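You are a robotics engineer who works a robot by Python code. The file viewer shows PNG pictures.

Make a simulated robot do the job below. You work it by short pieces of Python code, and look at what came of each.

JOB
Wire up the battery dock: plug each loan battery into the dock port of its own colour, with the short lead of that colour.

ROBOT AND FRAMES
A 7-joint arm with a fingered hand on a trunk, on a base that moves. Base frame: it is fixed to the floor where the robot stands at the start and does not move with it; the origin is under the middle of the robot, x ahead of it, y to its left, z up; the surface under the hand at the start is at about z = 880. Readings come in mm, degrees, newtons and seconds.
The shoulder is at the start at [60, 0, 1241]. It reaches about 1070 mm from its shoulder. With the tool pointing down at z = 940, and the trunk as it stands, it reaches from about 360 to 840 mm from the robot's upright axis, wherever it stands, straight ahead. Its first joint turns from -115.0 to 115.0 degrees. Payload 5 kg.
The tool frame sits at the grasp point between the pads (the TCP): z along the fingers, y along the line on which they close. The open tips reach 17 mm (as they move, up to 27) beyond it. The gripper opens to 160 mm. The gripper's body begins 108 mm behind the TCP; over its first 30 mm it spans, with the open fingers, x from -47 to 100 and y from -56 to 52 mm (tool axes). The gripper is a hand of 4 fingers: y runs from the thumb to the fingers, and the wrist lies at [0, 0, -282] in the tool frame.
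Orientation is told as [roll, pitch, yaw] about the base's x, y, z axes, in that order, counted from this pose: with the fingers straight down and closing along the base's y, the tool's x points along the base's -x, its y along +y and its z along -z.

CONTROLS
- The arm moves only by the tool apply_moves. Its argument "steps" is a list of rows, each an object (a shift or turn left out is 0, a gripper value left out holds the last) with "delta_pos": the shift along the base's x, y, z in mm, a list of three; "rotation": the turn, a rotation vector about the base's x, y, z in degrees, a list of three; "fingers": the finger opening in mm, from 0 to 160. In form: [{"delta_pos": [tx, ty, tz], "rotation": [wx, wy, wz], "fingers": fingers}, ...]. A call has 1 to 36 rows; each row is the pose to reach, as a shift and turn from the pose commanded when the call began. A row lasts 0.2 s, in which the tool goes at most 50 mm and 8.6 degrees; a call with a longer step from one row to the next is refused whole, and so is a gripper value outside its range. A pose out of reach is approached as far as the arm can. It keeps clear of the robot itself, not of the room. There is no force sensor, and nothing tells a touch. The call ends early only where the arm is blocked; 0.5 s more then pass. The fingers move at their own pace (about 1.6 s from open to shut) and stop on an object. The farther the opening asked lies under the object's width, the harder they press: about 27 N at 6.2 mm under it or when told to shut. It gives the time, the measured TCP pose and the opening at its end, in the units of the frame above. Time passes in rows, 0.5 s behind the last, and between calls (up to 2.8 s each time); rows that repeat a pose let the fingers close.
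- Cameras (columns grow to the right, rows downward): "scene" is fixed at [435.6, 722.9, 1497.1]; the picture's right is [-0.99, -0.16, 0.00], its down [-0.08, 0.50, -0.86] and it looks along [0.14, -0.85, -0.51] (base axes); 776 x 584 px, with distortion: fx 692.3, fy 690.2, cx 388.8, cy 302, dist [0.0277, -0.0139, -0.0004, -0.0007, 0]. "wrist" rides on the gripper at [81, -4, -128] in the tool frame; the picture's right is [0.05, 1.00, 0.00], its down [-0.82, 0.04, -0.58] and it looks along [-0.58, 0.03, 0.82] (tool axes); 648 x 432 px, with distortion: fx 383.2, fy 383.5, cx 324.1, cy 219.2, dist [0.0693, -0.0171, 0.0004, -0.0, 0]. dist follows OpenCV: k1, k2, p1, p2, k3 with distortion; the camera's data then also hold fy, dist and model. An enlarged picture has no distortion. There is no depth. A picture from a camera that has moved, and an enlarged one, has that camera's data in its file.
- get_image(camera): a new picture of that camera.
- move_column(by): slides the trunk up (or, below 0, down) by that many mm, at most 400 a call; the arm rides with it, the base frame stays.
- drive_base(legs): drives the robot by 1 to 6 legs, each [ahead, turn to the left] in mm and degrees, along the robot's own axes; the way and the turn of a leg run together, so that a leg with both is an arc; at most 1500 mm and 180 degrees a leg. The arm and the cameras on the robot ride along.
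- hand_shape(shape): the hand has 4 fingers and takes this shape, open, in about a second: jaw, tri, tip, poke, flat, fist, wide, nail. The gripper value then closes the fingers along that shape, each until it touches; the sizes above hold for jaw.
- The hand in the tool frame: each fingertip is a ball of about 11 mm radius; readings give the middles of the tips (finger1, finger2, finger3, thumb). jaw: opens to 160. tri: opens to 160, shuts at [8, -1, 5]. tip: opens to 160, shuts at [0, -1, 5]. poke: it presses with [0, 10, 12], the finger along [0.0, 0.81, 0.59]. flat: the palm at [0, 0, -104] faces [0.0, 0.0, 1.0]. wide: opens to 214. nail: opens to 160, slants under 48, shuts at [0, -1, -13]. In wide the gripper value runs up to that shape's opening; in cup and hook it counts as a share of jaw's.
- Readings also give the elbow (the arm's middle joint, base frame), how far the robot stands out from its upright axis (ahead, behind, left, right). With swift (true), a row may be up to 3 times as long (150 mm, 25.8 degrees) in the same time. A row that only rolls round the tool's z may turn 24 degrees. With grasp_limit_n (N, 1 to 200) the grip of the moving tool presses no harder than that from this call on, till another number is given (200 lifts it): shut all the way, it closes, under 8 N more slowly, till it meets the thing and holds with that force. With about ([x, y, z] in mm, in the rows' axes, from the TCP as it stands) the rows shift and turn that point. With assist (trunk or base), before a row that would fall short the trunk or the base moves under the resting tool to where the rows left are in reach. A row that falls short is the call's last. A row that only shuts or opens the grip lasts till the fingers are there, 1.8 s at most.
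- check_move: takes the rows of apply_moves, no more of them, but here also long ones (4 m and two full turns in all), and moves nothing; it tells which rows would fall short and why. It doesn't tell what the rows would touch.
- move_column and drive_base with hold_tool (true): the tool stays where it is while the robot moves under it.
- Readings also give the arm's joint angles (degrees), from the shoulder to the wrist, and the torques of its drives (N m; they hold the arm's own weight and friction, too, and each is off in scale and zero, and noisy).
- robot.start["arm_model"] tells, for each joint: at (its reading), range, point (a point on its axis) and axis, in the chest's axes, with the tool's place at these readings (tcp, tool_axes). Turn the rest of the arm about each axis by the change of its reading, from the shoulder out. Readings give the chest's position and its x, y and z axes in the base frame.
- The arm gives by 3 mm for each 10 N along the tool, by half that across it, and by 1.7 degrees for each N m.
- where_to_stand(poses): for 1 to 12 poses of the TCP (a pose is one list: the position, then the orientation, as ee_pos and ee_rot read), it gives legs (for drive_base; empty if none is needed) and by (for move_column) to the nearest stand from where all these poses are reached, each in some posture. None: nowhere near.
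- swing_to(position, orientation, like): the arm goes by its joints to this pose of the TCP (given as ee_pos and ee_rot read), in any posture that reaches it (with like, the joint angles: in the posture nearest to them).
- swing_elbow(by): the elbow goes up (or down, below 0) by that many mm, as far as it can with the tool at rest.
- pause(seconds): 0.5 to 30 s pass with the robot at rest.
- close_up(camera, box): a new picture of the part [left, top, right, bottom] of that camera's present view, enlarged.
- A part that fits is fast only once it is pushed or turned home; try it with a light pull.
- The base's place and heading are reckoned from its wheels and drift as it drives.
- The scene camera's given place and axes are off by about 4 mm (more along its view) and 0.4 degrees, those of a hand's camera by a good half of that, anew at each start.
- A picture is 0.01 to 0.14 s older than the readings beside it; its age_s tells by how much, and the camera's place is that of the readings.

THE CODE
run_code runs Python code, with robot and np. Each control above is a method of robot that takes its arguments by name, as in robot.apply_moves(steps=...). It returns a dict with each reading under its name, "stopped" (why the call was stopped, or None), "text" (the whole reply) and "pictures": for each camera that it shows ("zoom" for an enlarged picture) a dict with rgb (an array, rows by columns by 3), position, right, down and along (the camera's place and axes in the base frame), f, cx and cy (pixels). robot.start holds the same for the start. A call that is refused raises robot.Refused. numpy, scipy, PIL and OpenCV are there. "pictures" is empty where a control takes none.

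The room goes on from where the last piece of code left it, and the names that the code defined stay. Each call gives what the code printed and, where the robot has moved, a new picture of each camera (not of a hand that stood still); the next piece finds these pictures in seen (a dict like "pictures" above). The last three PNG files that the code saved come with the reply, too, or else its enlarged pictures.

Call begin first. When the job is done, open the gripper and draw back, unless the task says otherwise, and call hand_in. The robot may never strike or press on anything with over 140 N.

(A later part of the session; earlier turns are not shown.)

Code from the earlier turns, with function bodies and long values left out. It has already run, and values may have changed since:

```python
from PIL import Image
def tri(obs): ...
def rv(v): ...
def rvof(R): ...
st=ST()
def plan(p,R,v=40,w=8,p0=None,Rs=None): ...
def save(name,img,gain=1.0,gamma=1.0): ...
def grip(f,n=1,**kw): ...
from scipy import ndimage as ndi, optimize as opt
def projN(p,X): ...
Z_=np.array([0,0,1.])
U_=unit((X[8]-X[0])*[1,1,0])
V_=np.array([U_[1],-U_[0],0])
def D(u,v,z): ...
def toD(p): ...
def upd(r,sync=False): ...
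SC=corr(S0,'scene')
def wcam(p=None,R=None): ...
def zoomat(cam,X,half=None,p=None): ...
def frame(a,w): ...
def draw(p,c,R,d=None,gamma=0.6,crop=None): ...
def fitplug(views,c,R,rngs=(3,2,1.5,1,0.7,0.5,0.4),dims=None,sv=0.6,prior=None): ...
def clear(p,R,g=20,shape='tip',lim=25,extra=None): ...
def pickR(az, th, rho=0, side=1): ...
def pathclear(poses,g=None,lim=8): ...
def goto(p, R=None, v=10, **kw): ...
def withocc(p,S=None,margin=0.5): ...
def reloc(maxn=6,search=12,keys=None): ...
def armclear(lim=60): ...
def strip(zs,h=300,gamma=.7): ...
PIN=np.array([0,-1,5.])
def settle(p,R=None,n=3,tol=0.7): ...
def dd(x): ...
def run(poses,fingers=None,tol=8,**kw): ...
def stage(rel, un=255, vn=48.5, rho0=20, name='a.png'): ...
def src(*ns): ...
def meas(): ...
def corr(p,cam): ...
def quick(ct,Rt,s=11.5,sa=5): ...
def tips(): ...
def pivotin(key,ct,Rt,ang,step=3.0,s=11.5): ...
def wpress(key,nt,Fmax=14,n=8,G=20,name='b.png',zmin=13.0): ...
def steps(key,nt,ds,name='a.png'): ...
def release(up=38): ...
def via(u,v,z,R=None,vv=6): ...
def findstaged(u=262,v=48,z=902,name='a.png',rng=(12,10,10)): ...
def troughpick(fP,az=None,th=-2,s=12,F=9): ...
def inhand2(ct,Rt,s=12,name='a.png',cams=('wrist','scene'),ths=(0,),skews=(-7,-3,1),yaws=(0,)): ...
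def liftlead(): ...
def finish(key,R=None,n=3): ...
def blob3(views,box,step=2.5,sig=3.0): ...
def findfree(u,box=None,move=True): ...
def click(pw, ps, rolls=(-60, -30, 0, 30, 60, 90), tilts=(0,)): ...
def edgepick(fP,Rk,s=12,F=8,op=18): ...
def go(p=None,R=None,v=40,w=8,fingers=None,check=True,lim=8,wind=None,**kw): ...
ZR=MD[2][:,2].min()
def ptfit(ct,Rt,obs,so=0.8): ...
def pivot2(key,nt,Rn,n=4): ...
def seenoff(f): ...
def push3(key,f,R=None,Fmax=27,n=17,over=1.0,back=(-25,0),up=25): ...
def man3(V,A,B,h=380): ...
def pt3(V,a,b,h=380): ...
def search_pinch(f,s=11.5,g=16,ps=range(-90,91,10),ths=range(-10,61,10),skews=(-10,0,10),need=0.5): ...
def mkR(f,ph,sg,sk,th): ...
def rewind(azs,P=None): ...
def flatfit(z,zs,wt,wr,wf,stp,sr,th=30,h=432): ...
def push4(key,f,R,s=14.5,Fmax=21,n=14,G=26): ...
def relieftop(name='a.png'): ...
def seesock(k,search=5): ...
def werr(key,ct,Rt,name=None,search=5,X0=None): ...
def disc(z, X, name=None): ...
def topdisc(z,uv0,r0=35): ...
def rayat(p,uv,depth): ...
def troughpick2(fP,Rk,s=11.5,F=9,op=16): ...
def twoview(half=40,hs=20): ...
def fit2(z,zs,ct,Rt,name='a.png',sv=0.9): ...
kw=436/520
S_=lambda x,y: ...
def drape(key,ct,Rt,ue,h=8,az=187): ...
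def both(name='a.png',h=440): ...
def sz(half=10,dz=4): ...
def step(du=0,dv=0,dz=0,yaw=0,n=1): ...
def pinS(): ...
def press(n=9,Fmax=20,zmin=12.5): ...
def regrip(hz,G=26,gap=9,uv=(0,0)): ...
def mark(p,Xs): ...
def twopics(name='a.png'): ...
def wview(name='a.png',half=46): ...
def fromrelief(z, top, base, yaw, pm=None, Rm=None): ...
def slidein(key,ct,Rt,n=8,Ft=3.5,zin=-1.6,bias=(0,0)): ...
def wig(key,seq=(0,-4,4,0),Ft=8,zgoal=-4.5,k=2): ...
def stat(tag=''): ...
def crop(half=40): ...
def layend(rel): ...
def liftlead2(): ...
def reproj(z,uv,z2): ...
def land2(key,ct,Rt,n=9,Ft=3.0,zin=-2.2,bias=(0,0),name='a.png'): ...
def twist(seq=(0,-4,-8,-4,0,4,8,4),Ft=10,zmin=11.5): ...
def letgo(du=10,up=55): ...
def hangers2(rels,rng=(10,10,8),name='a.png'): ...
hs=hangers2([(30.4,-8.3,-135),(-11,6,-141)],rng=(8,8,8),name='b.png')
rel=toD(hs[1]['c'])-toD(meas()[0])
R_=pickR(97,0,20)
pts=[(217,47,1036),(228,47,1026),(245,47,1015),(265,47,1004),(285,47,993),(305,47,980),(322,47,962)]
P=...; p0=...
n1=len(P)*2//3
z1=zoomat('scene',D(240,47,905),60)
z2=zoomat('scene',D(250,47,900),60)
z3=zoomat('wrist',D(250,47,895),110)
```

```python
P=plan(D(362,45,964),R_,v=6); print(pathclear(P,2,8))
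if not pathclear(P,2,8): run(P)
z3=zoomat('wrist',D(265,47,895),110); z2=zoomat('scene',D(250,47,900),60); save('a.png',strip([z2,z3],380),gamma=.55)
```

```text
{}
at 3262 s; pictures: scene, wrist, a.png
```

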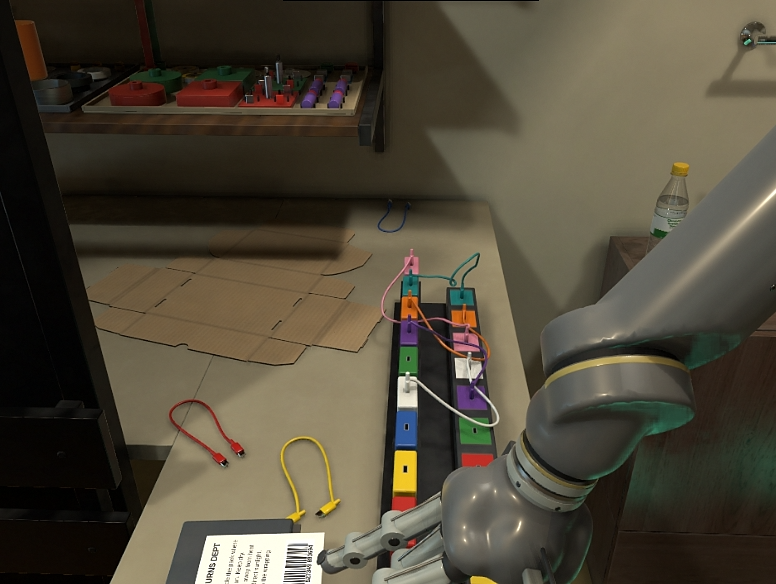

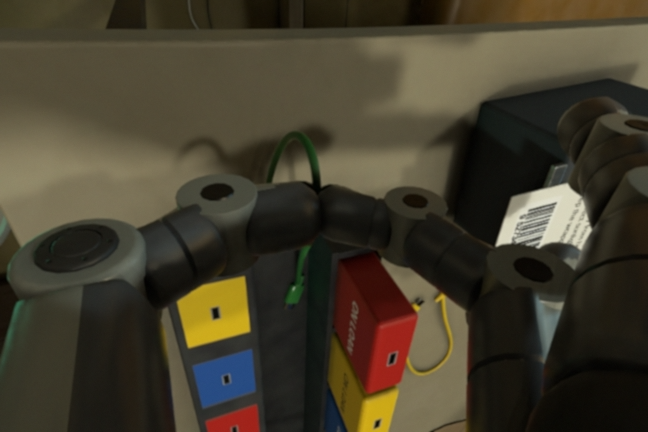

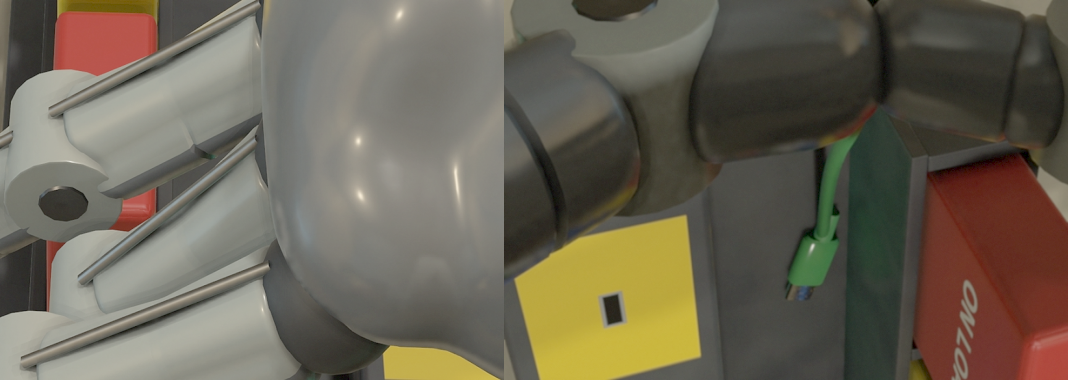

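```python
pts=[(350,45,985),(325,46,1010),(295,46,1032),(268,45,1050),(262,44,1100)]
P=[];p0=st.p
for q in pts: P+=plan(D(*q),R_,v=8,p0=p0,Rs=R_); p0=D(*q)
wc=pathclear(P,2,8); print(wc); assert not wc
run(P); upd(robot.pause(seconds=2))
hs=hangers2([(30.4,-8.3,-135),(-11,6,-141)],rng=(16,14,12),name='a.png')
```

```text
{}
hanger rel [  27.86   -7.51 -136.17] w [0.95 0.32 0.01] score 0.76
hanger rel [ -20.03    5.99 -143.48] w [ 0.72  0.69 -0.01] score 0.68
at 3270 s; pictures: scene, wrist, a.png
```

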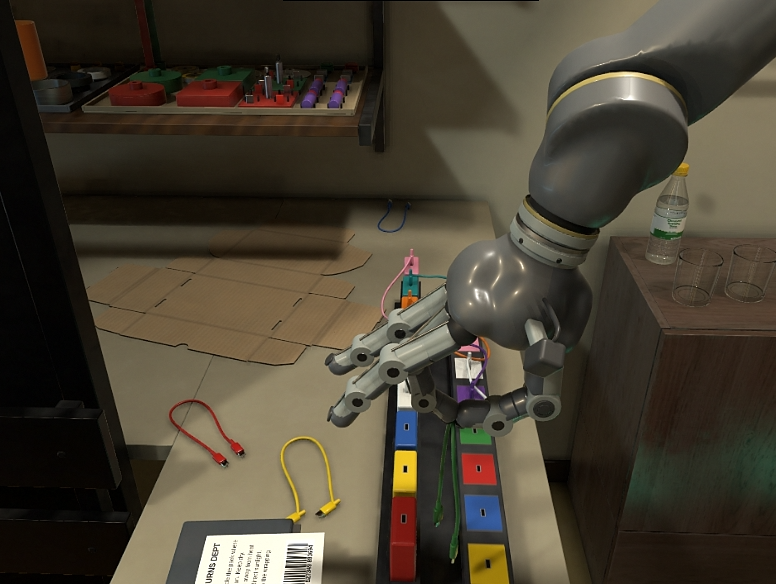

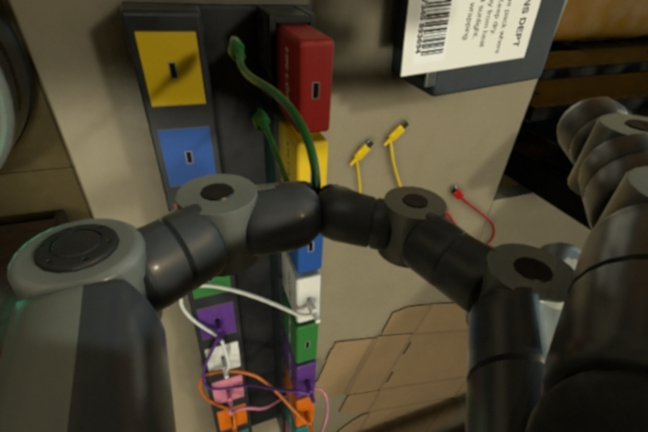

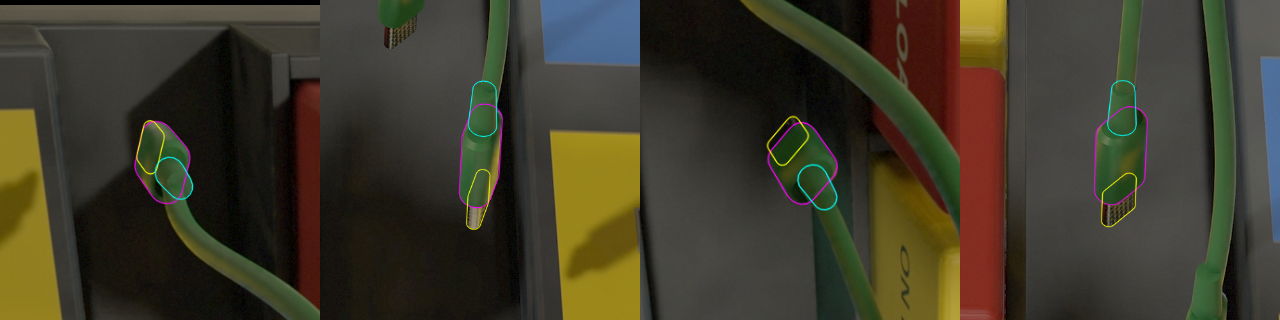

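```python
rel=toD(hs[1]['c'])-toD(meas()[0]); stage(rel,un=244,vn=48)
```

```text
at 3282 s; pictures: scene, wrist, a.png
```

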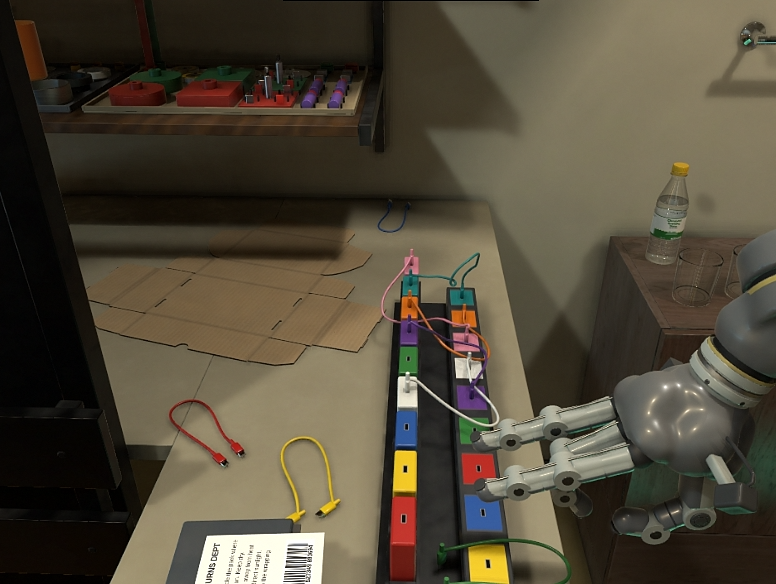

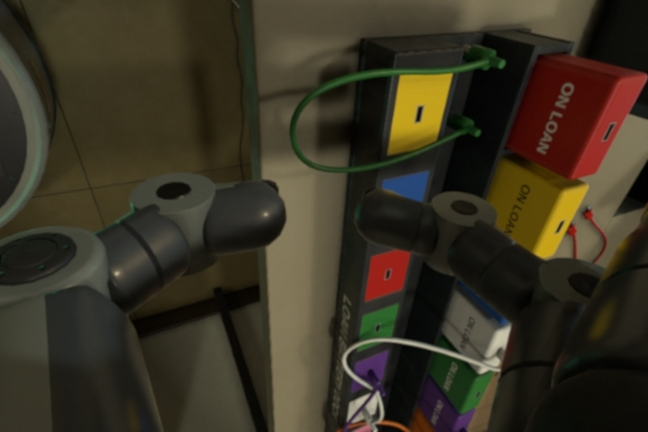

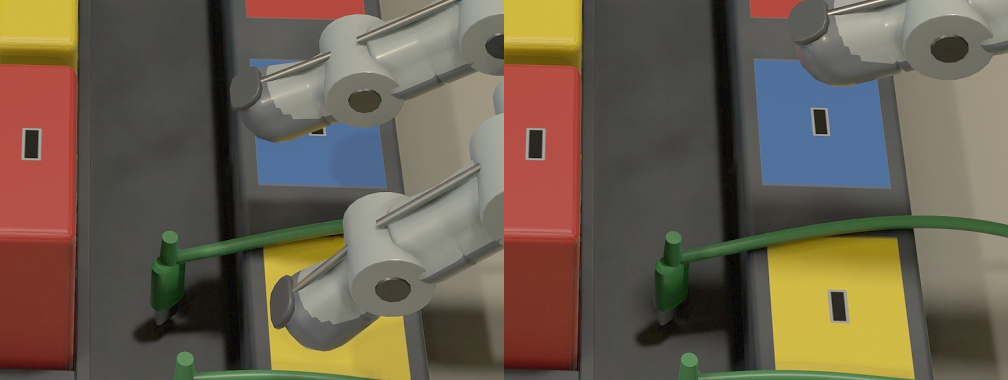

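```python
reloc(); fP=findstaged(u=247,v=46)
```

```text
reloc ['Pgreen', 'Pred', 'Pyellow', 'Byellow', 'Bred'] [ 0.12  0.43  0.26 -0.01 -0.01 -0.11] res 0.8 ok True
plug c [248.35  45.28 902.37] a [-0. -0. -1.] w [ 0.65  0.76 -0.  ] score 0.54 offs [0.06 0.04 0.03]
at 3282 s; pictures: a.png
```

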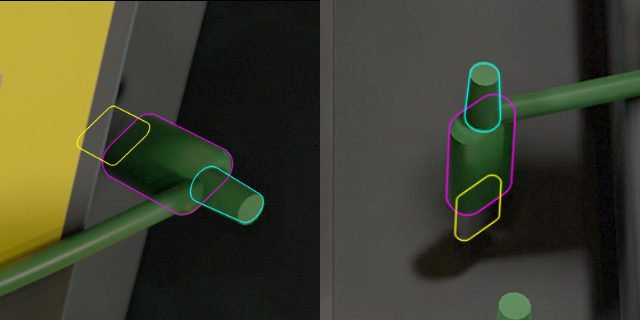

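```python
ct,Rt=troughpick2(fP,pickR(189,-4,0),s=12.3,F=10,op=15)
```

```text
[(6.8, 'finger', 'dock'), (7.3, 'thumb', 'dock')]
refit c [248.52  45.03 902.78] as seen now [248.27  45.3  903.29] a [ 0.   -0.01 -1.  ] w [ 0.66  0.75 -0.01] score 0.56
refit c [248.56  45.02 902.73] as seen now [249.    44.56 902.79] a [ 0.   -0.01 -1.  ] w [ 0.65  0.76 -0.  ] score 0.57
  pinch error (tool) [ 1.85 -2.16  8.26]
refit c [248.49  45.05 902.58] as seen now [248.54  44.03 902.17] a [ 0.01 -0.01 -1.  ] w [ 0.65  0.76 -0.  ] score 0.56
  pinch error (tool) [-1.73  1.59  0.67]
refit c [248.48  45.1  902.51] as seen now [249.14  44.23 902.07] a [ 0.   -0.01 -1.  ] w [ 0.66  0.75 -0.  ] score 0.58
  pinch error (tool) [-0.88  1.09  1.12]
refit c [248.5   45.15 902.3 ] as seen now [249.08  43.42 901.13] a [ 0.02 -0.01 -1.  ] w [0.67 0.74 0.01] score 0.52
  pinch error (tool) [-0.32 -0.37  1.13]
refit c [248.37  45.24 902.14] as seen now [248.04  43.63 900.94] a [ 0.03 -0.01 -1.  ] w [0.67 0.74 0.01] score 0.51
  pinch error (tool) [ 0.36 -0.27 -0.01]
gap 0.4 [[29.7, 105.6, 0.8], [-0.1, 11.4, 6.6], [-29.5, 104.6, -1.2], [-0.2, -13.2, 4.4]]
at 3302 s; pictures: scene, wrist, b.png
```

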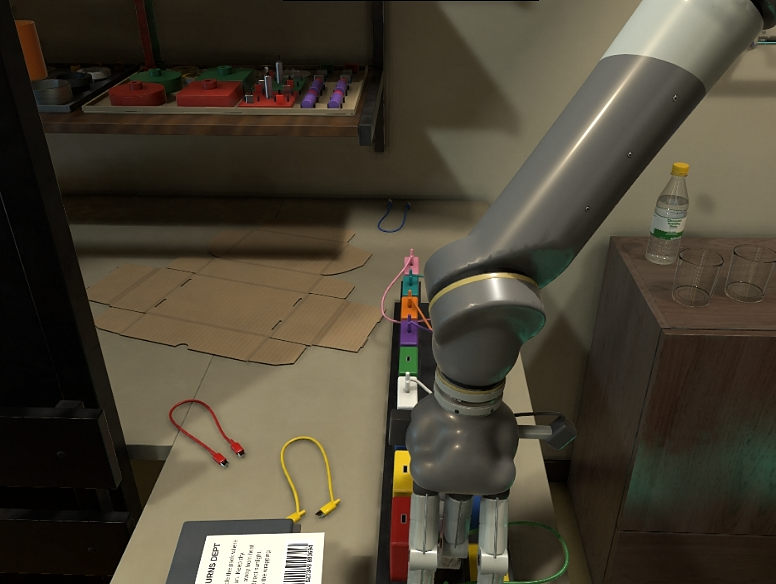

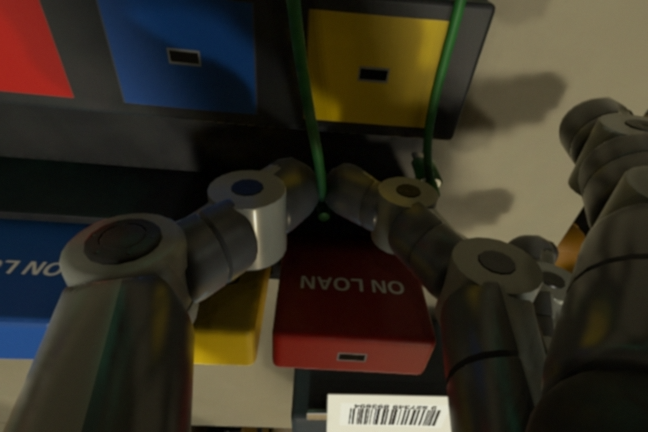

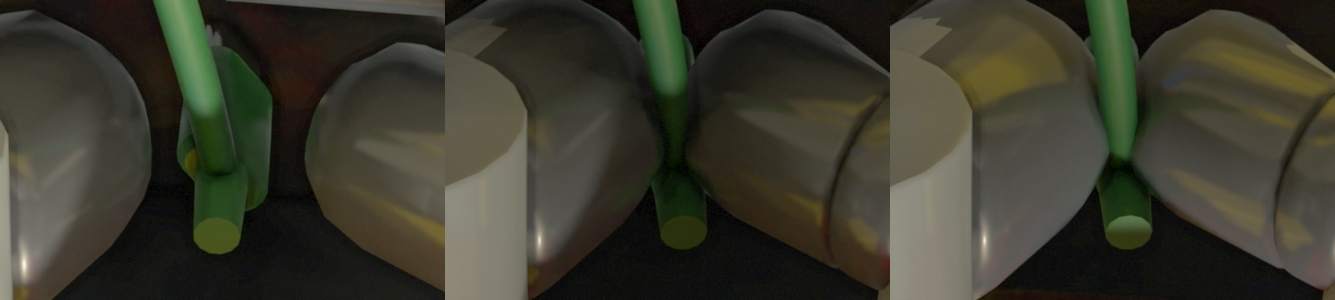

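```python
ct0,Rt0=ct.copy(),Rt.copy(); print(ct,Rt); liftlead2(); z,zs=twopics()
```

```text
[ 1.32 -1.02 17.24] [[-0.76 -0.65  0.08]
 [ 0.65 -0.76  0.03]
 [ 0.04  0.07  1.  ]]
0.4
at 3317 s; pictures: scene, wrist, a.png
```

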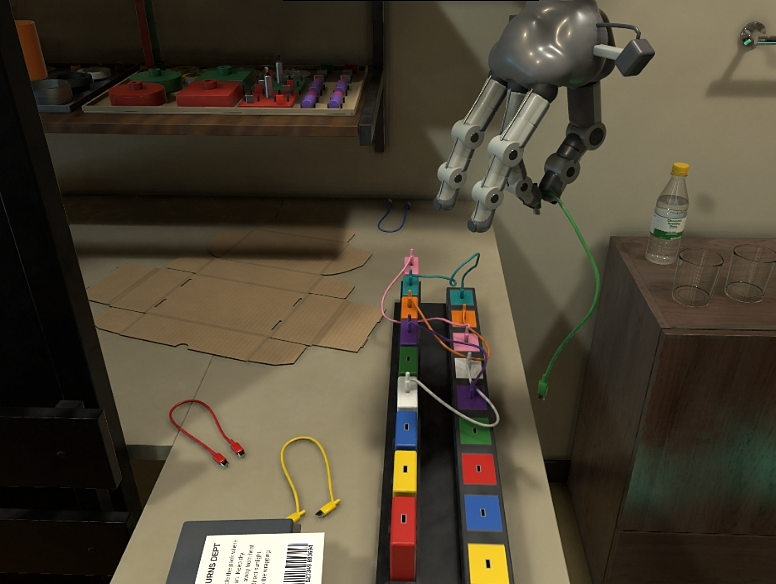

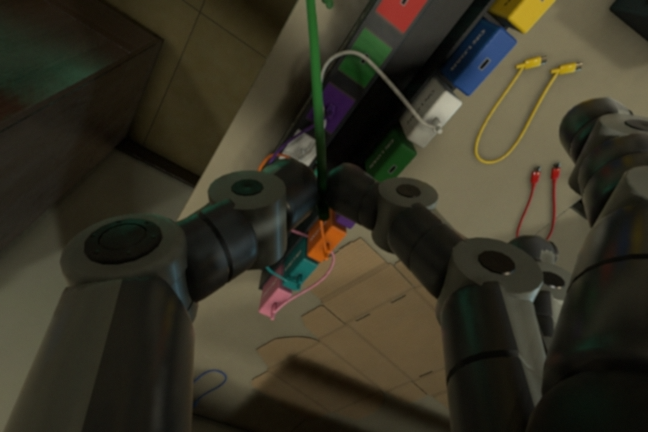

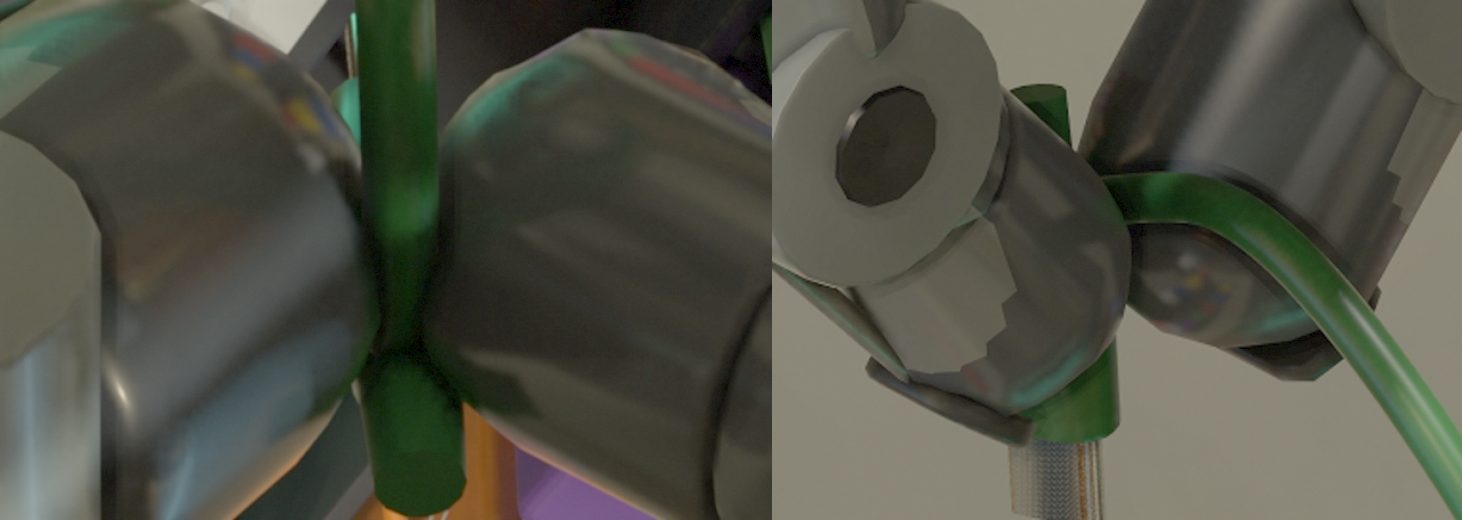

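```python
def twopics(name='a.png'):
    pm,Rm=meas(); z=zoomat('wrist',pm+Rm@np.array([0,-1,6.5]),50); zs=zoomat('scene',pm+Rm@np.array([1,-1,10]),25); save(name,strip([z,zs],520),gamma=.55); return z,zs
z,zs=twopics(); print(z['rgb'].shape,zs['rgb'].shape,ZR)
```

```text
(436, 648, 3) (584, 776, 3) -25.7
at 3317 s; pictures: a.png
```

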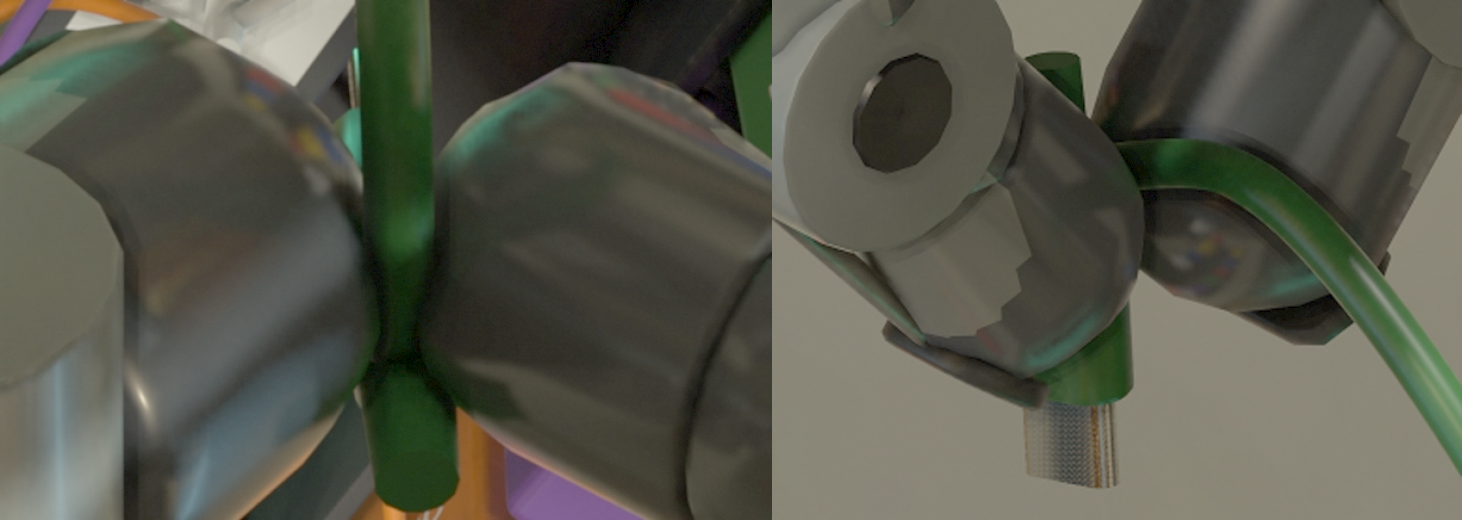

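```python
obs=[(z,np.array([0,0,ZR]),np.array([417,482])*kw),(z,np.array([3.9,0,7.1]),np.array([368,46])*kw),(zs,np.array([0,0,ZR]),S_(1053,60)),(zs,np.array([0,0,7.1]),S_(1072,479))]
c1,R1=ptfit(ct0,frame(Rt0[:,2],np.array([1.,0,0])),obs); c2,R2=fit2(z,zs,c1,R1,sv=0.6)
```

```text
in hand [-2.61 -1.42 20.42] theta 7.7 skew -4.9 w [ 0.99 -0.02 -0.14] res [-0.15 -0.1   0.21  0.09 -0.14  0.18  0.18 -0.22] [ 0.9   0.56 -0.9 ]
in hand [-3.33 -1.88 21.72] theta 3.7 skew -5.9 w [ 0.98  0.19 -0.04] score 0.53 [ 0.27 -0.13  0.25] pads [  4.07  -2.14 -16.42]
at 3317 s; pictures: a.png
```

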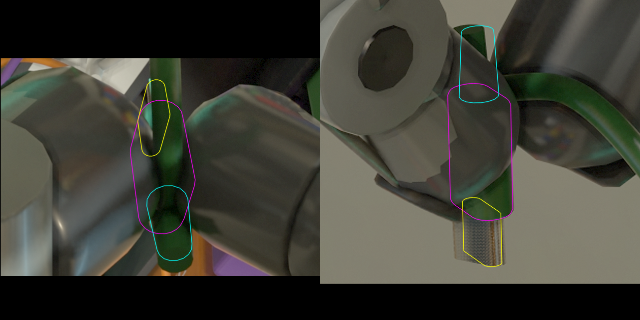

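```python
X,e=tri([(wcam(),329,2),(SC,543,386)]); pm,Rm=meas(); print(toD(X),e,Rm.T@(X-pm))
relT=Rm.T@(X-pm); Rk=pickR(187,-4,0); print(dd(Rk@relT), dd(pickR(187,0,0)@relT))
```

```text
[  96.47  -68.69 1015.82] [0.45, 0.45] [ 43.28   2.53 220.93]
[   2.56  -27.76 -223.41] [   2.58  -43.28 -220.93]
at 3317 s; pictures: none, as the robot has not moved
```

```python
go(D(160,-30,1225),pickR(160,0,0),v=14,w=5); go(D(200,-30,1215),pickR(187,-4,0),v=14,w=5)
layend((2.5,-40,-222)); print(st.last['finger_gap']); armclear()
```

```text
0.3
clear [(18.3, 'thumb', 'bats'), (20.0, 'finger', 'bats'), (43.2, 'outer', 'bats'), (45.3, 'finger', 'rack'), (45.4, 'thumb', 'rack')] elbow [ 156.54 -245.38 1539.4 ]
at 3341 s; pictures: scene, wrist
```

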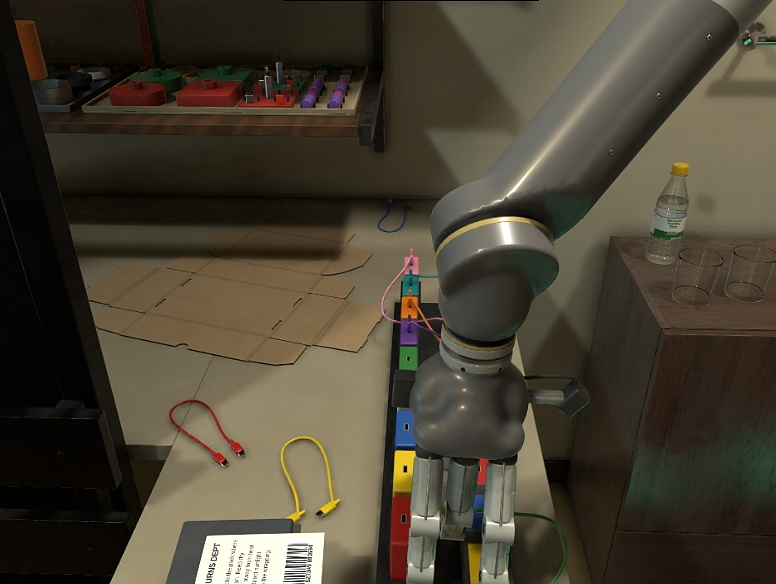

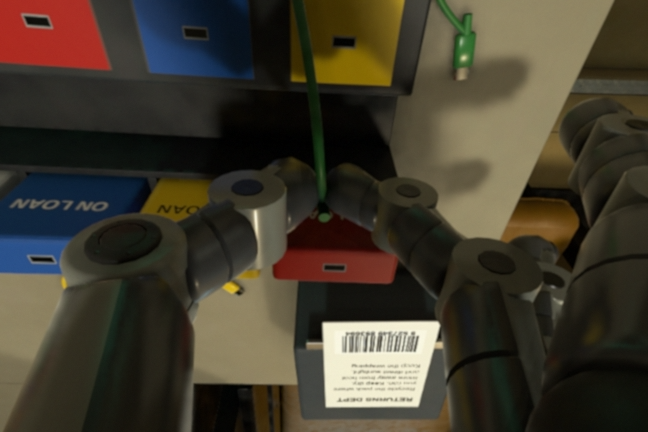

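```python
Rk=pickR(187,-6,0); tipT=c1+7.2*R1[:,2]
pT=D(256,48.5,889.5)-Rk@tipT; print(toD(pT+Rk@PIN),clear(pT,Rk,15,'tip',12))
goto(pT+Z_*30,Rk,v=8,lim=2); goto(pT+Z_*5,Rk,v=6,check=False); print(settle(pT,n=2))
z1=zoomat('wrist',pT+Rk@PIN,54); grip(15,2); upd(robot.pause(seconds=1)); z2=zoomat('wrist',pT+Rk@PIN,54); save('b.png',strip([z1,z2],330),gamma=.55)
```

```text
[257.03  44.51 911.73] [(5.0, 'thumb', 'dock'), (6.1, 'finger', 'dock'), (9.6, 'thumb', 'rack'), (11.3, 'finger', 'rack')]
[ 0.96 -0.36 -1.27]
at 3347 s; pictures: scene, wrist, b.png
```

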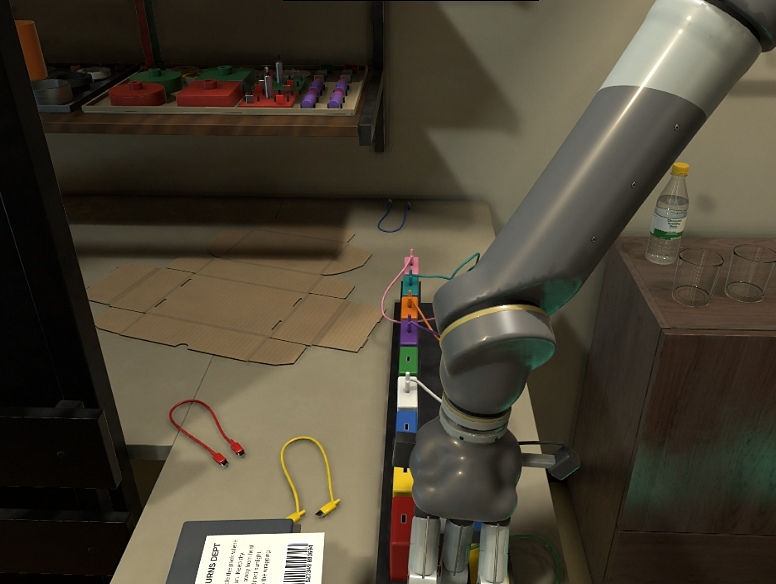

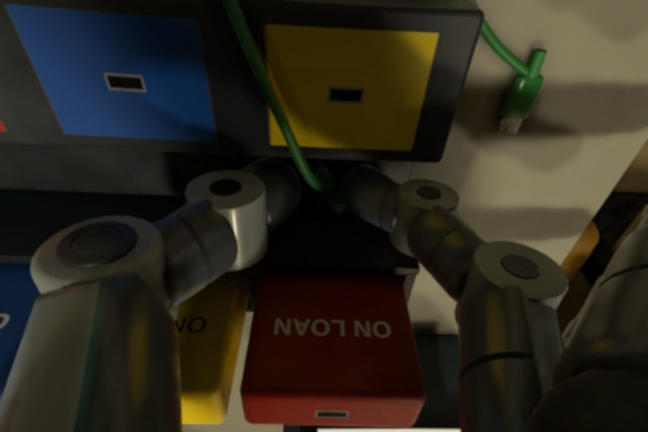

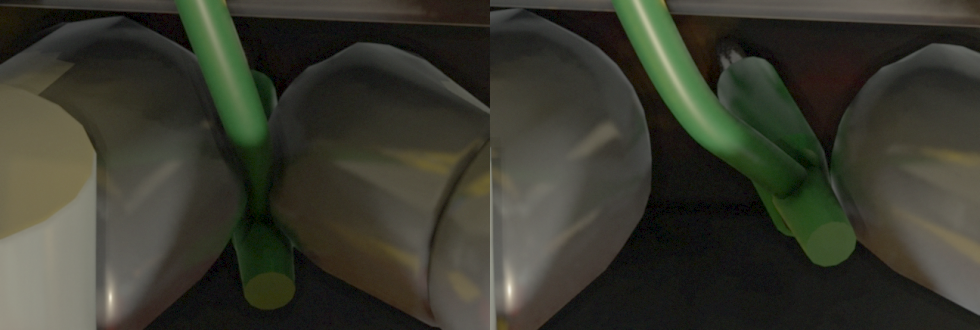

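```python
z2=zoomat('wrist',pT+Rk@PIN,46); save('b.png',strip([z2],654),gamma=.45); print(z2['rgb'].shape)
pm,Rm=meas(); print(toD(pm+Rm@PIN))
```

```text
(436, 648, 3)
[257.4   44.71 910.95]
at 3347 s; pictures: b.png
```

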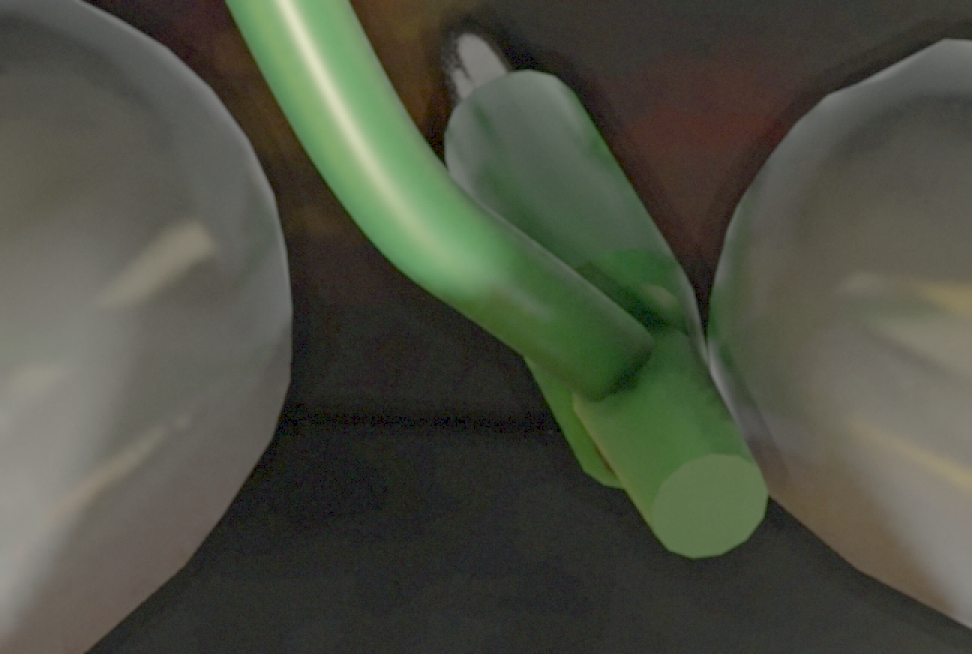

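```python
def onefit(z,pts,c0,R0_,zfloor=888.0):
    def fn(x):
        c=c0+x[:3]; R=rv(x[3:6])@R0_; r=[]
        for X,uv in pts: sc=z['f']/np.linalg.norm(c-z['position']); r.append((projN(z,c+R@np.array(X,float))[0]-np.array(uv))/sc/0.15)
        low=min((c+R@np.array([s_*3.3,0,7.2]))[2] for s_ in(-1,1))
        return np.r_[np.concatenate(r),(low-zfloor)/0.5,x[:3]/8,x[3:5]/25,x[5]/5]
    s=opt.least_squares(fn,np.zeros(6)); x=s.x; c=c0+x[:3]; R=rv(x[3:6])@R0_
    print('c',toD(c),'a',dd(R[:,2]),'w',dd(R[:,0]),s.fun[:-6].round(1)); return dict(c=c,R=R,offs=[np.zeros(3)])
f=onefit(z2,[([0,0,ZR],np.array([710,505])/1.5),([3.9,0,7.1],np.array([470,36])/1.5)],pm+Rm@c1,Rm@R1)
for s_ in (10.5,12): print(s_,Rm.T@(f['c']-s_*f['R'][:,2]-(pm+Rm@PIN)))
Image.fromarray(draw(z2,f['c'],f['R'],crop=22)).save('a.png')
```

```text
c [258.27  49.85 895.28] a [-0.28  0.13 -0.95] w [-0.03 -0.99 -0.13] [-0.  0.  0. -0.  0.]
10.5 [-3.13  3.78  6.05]
12 [-3.08  4.21  4.61]
at 3347 s; pictures: a.png
```

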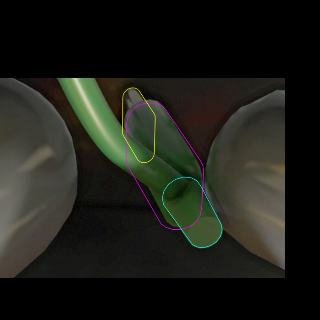

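```python
tgt=pm+Rm@np.array([-3.1,0.5,4.3]); print(clear(tgt,Rk,15,'tip',10))
run(plan(st.p+Rm@np.array([-3.1,0.5,0]),st.R,v=2)); print(settle(tgt,n=3,tol=0.5))
pm,Rm=meas(); z2=zoomat('wrist',pm+Rm@PIN,46); save('b.png',strip([z2],654),gamma=.45); print(toD(pm+Rm@PIN),z2['rgb'].shape)
```

```text
[(5.9, 'thumb', 'rack'), (7.6, 'finger', 'rack'), (7.7, 'finger', 'tray'), (8.0, 'thumb', 'dock'), (8.0, 'thumb', 'tray'), (8.7, 'finger', 'dock')]
[ 0.37 -0.3  -0.14]
[258.25  47.91 907.14] (436, 648, 3)
at 3350 s; pictures: scene, wrist, b.png
```

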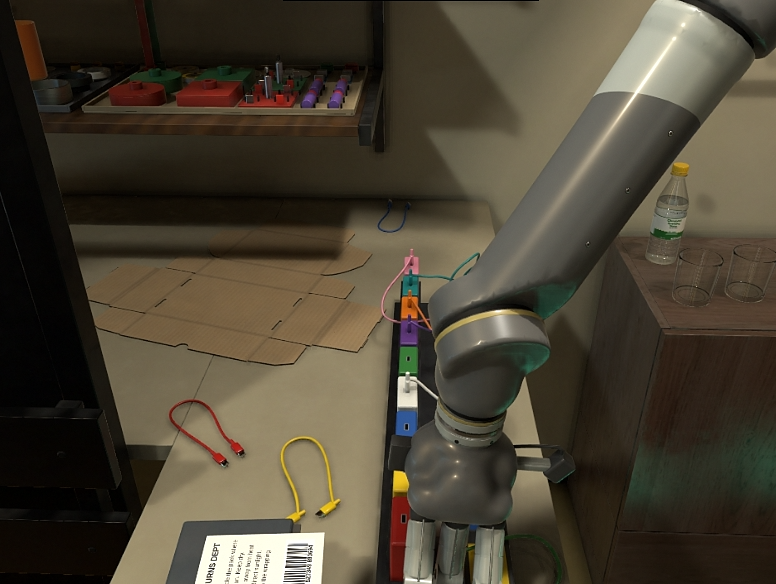

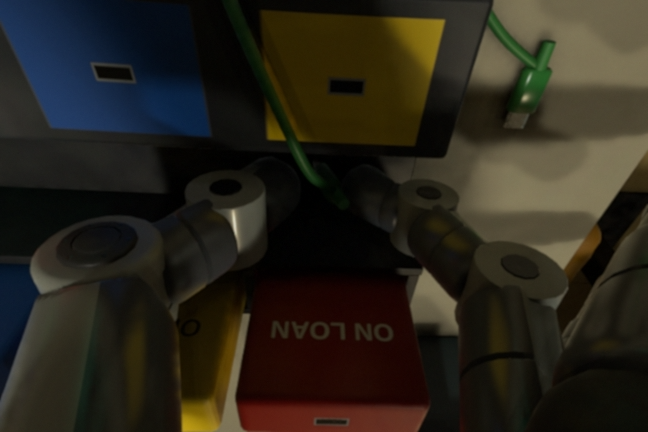

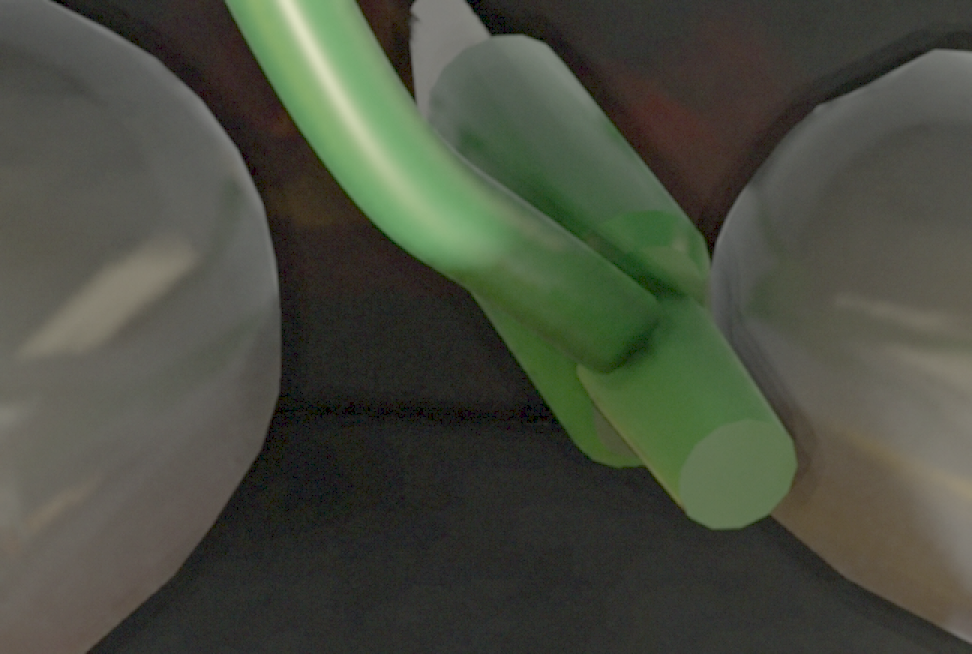

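```python
f=onefit(z2,[([0,0,ZR],np.array([738,474])/1.5),([3.9,0,7.1],np.array([430,-15])/1.5)],f['c'],f['R'])
print(Rm.T@(f['c']-11.5*f['R'][:,2]-(pm+Rm@PIN)), toD(f['c']+7.2*f['R'][:,2]))
run([(st.p-1.5*U_,st.R)]*2); grip(8,2)
pm,Rm=meas(); z2=zoomat('wrist',pm+Rm@(PIN+[0,0,2]),50); save('b.png',strip([z2],654),gamma=.45); print(toD(pm+Rm@PIN),z2['rgb'].shape,st.last['finger_gap'])
```

```text
c [258.26  47.86 895.03] a [-0.35  0.11 -0.93] w [-0.03 -0.99 -0.1 ] [-0.  0.  0.  0. -0.]
[1.4  4.01 1.27] [255.75  48.61 888.33]
[256.12  47.63 907.3 ] (436, 648, 3) 6.5
at 3352 s; pictures: scene, wrist, b.png
```

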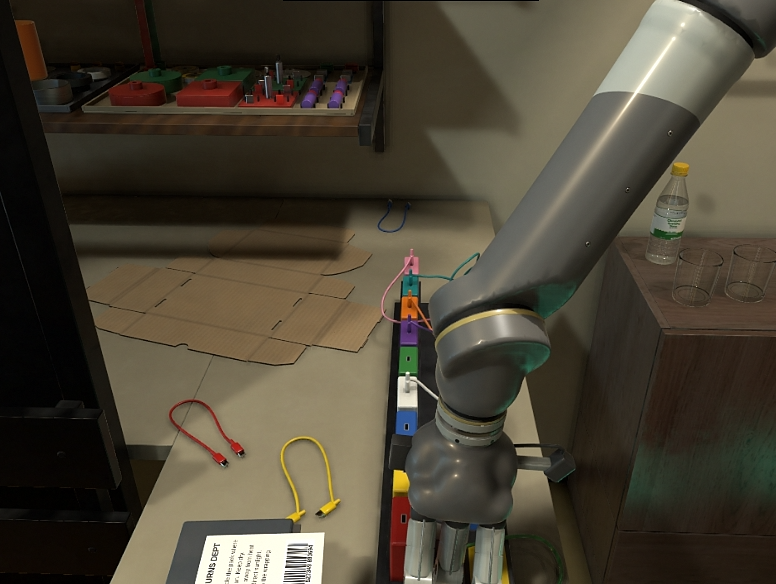

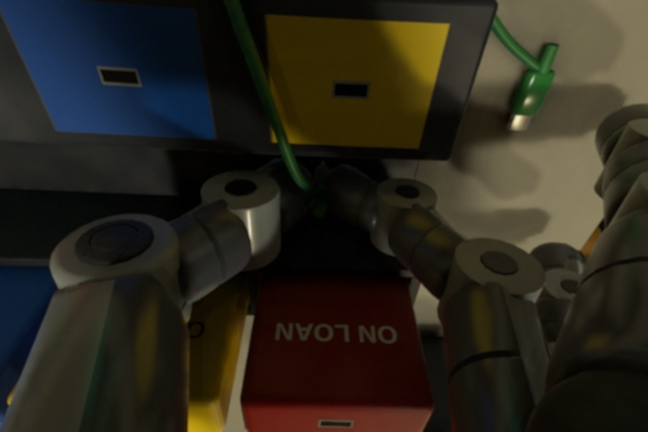

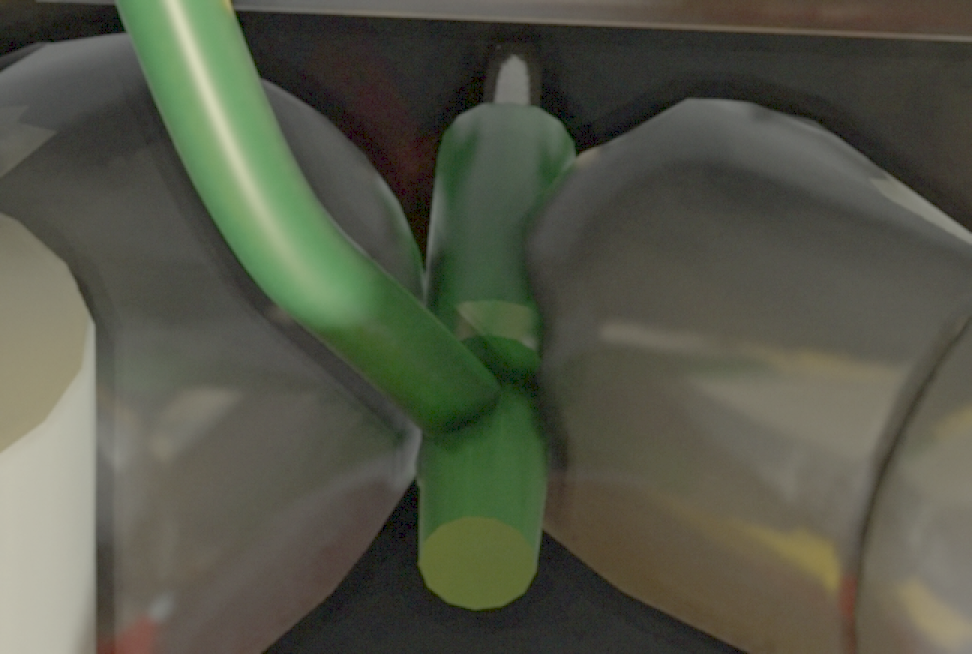

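```python
f=onefit(z2,[([0,0,ZR],np.array([478,563])/1.5),([3.9,0,7.1],np.array([516,46])/1.5)],f['c'],frame(-Z_,-V_))
print(Rm.T@(f['c']-11.5*f['R'][:,2]-(pm+Rm@PIN)), toD(f['c']+7.2*f['R'][:,2]),PIN)
g=fitplug([withocc(dict(z2,sv=0.01),margin=0)],f['c'],f['R'],rngs=(.8,.6,.5,.4),prior=lambda c,R: np.r_[rvof(R@f['R'].T)/5,(c-f['c'])/2])
print(Rm.T@(g['c']-11.5*g['R'][:,2]-(pm+Rm@PIN)),dd(g['R'][:,2]),g['score'])
save('a.png',np.hstack([draw(z2,f['c'],f['R'],crop=20),draw(z2,g['c'],g['R'],crop=20)]))
```

```text
c [256.94  48.52 895.3 ] a [ 0.04  0.03 -1.  ] w [ 0.   -1.   -0.03] [ 0.  0.  0. -0.  0.]
[-0.45  0.37  0.56] [257.22  48.76 888.11] [ 0. -1.  5.]
[0.64 0.15 0.83] [ 0.04  0.15 -0.99] 0.5095300126256658
at 3352 s; pictures: a.png
```

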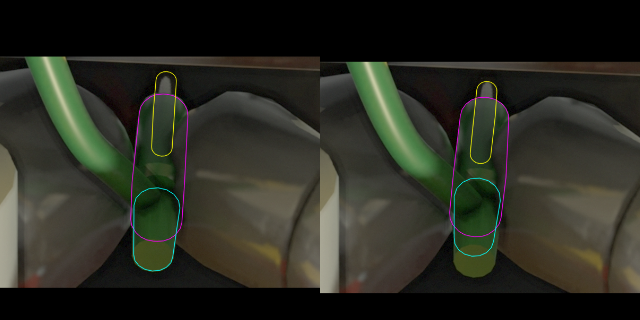

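```python
r=grip(0,2,grasp_limit_n=10); print(r['finger_gap'],r['fingertips']); pm,Rm=meas(); ct0=Rm.T@(f['c']-pm); Rt0=Rm.T@f['R']
run(plan(st.p+Z_*75,st.R,v=8)); go(D(290,0,1090),v=12,check=False); go(D(300,20,1200),v=12); go(D(160,-30,1225),pickR(155,0,0),v=14,w=5); go(D(60,-50,1235),pickR(128,0,0),v=14,w=5); upd(robot.pause(seconds=1.5)); print(st.last['finger_gap'])
z,zs=twopics()
```

```text
2.3 [[30.1, 100.3, 1.9], [0.6, 7.4, 5.4], [-30.1, 97.8, 3.0], [0.1, -12.7, 3.7]]
2.2
at 3372 s; pictures: scene, wrist, a.png
```

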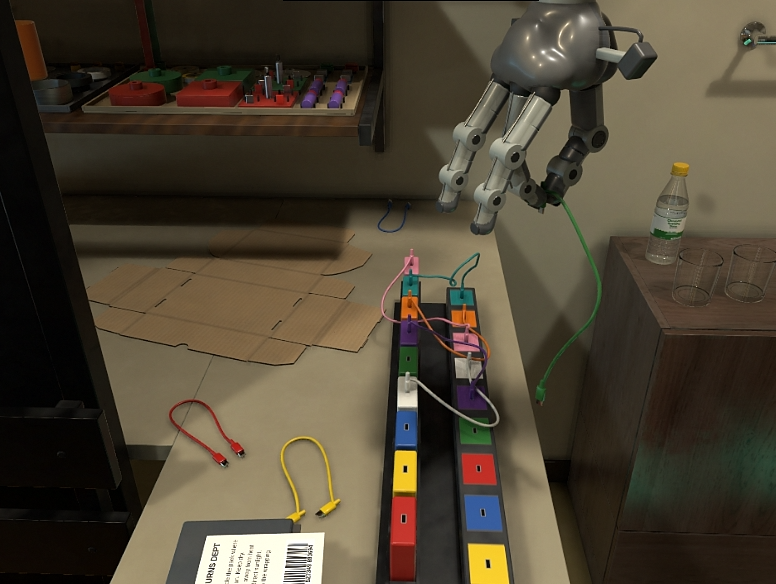

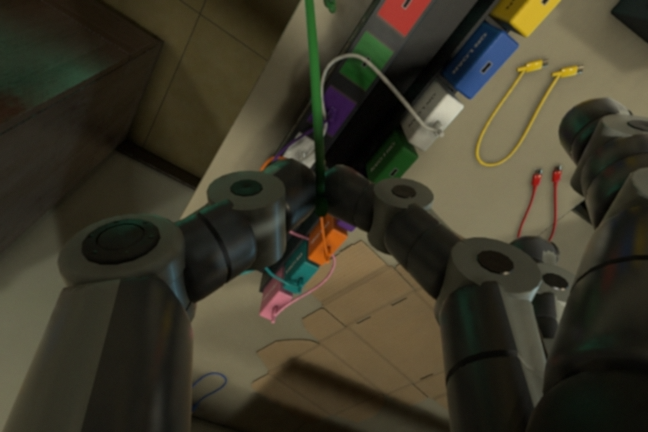

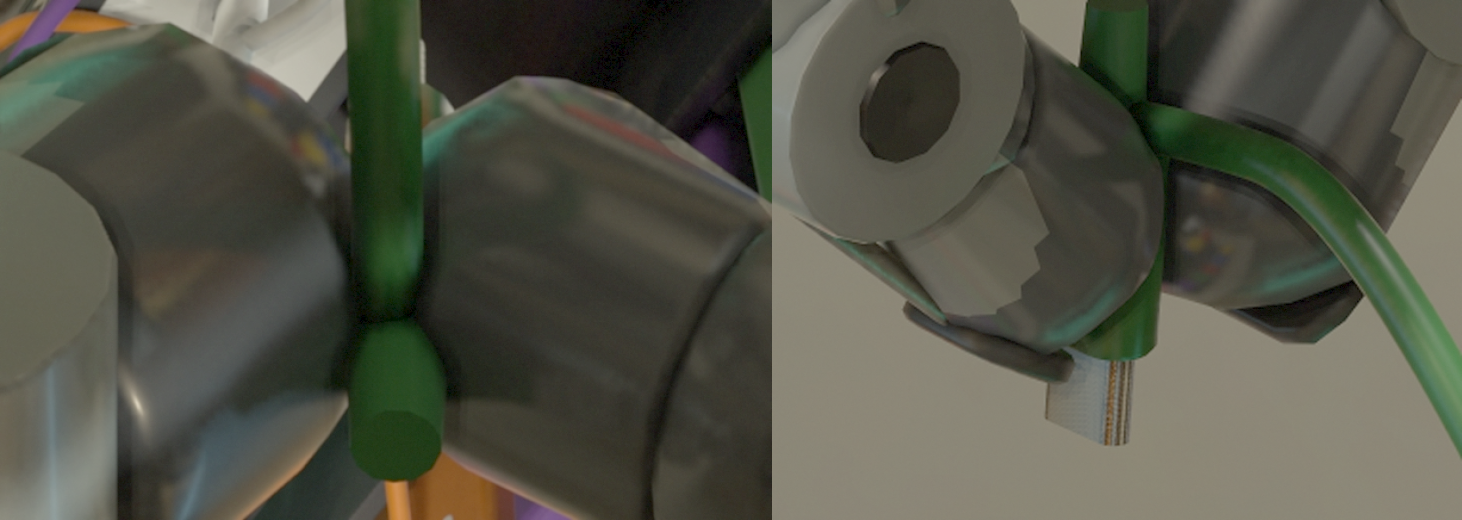

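```python
obs=[(z,np.array([0,0,ZR]),np.array([397,445])*kw),(z,np.array([3.9,0,7.1]),np.array([407,38])*kw),(zs,np.array([0,0,ZR]),S_(1118,0)),(zs,np.array([0,0,7.1]),S_(1088,429))]
c1,R1=ptfit(ct0,frame(Rt0[:,2],np.array([1.,0,0])),obs); c2,R2=fit2(z,zs,c1,R1,sv=0.6); print(ct0,Rt0[:,2])
```

```text
in hand [ 0.47 -0.17 16.45] theta 3.6 skew 0.4 w [ 1.   -0.   -0.06] res [-0.02  0.08  0.02 -0.09  0.02  0.19 -0.03 -0.19] [-0.23  0.16  0.3 ]
in hand [ 0.6  -0.38 16.56] theta 2.1 skew -0.2 w [ 1.    0.04 -0.04] score 0.53 [ 0.07 -0.07  0.12] pads [ -0.22  -1.16 -11.57]
[ 0.36 -0.21 17.02] [0.07 0.04 1.  ]
at 3372 s; pictures: a.png
```

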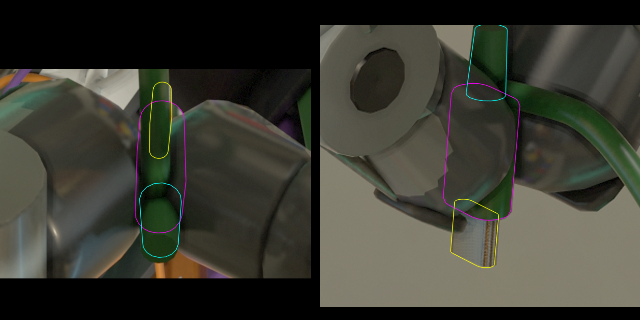

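```python
ct=c2.copy(); Rt=frame(R2[:,2],np.array([1,0.02,0])); key='Bgreen'; st.nb=None
drape(key,ct,Rt,30,h=9,az=97); st.ref=st.last
e,s,X=werr(key,ct,Rt); print(dd(e),s); both()
```

```text
[0.02 1.   0.  ] [-0.04  0.   -1.  ] [(4.5, 'finger', 'bats'), (4.8, 'thumb', 'bats')]
[0.09 2.28 9.56] 1.0143591165542603
at 3393 s; pictures: scene, wrist, a.png
```

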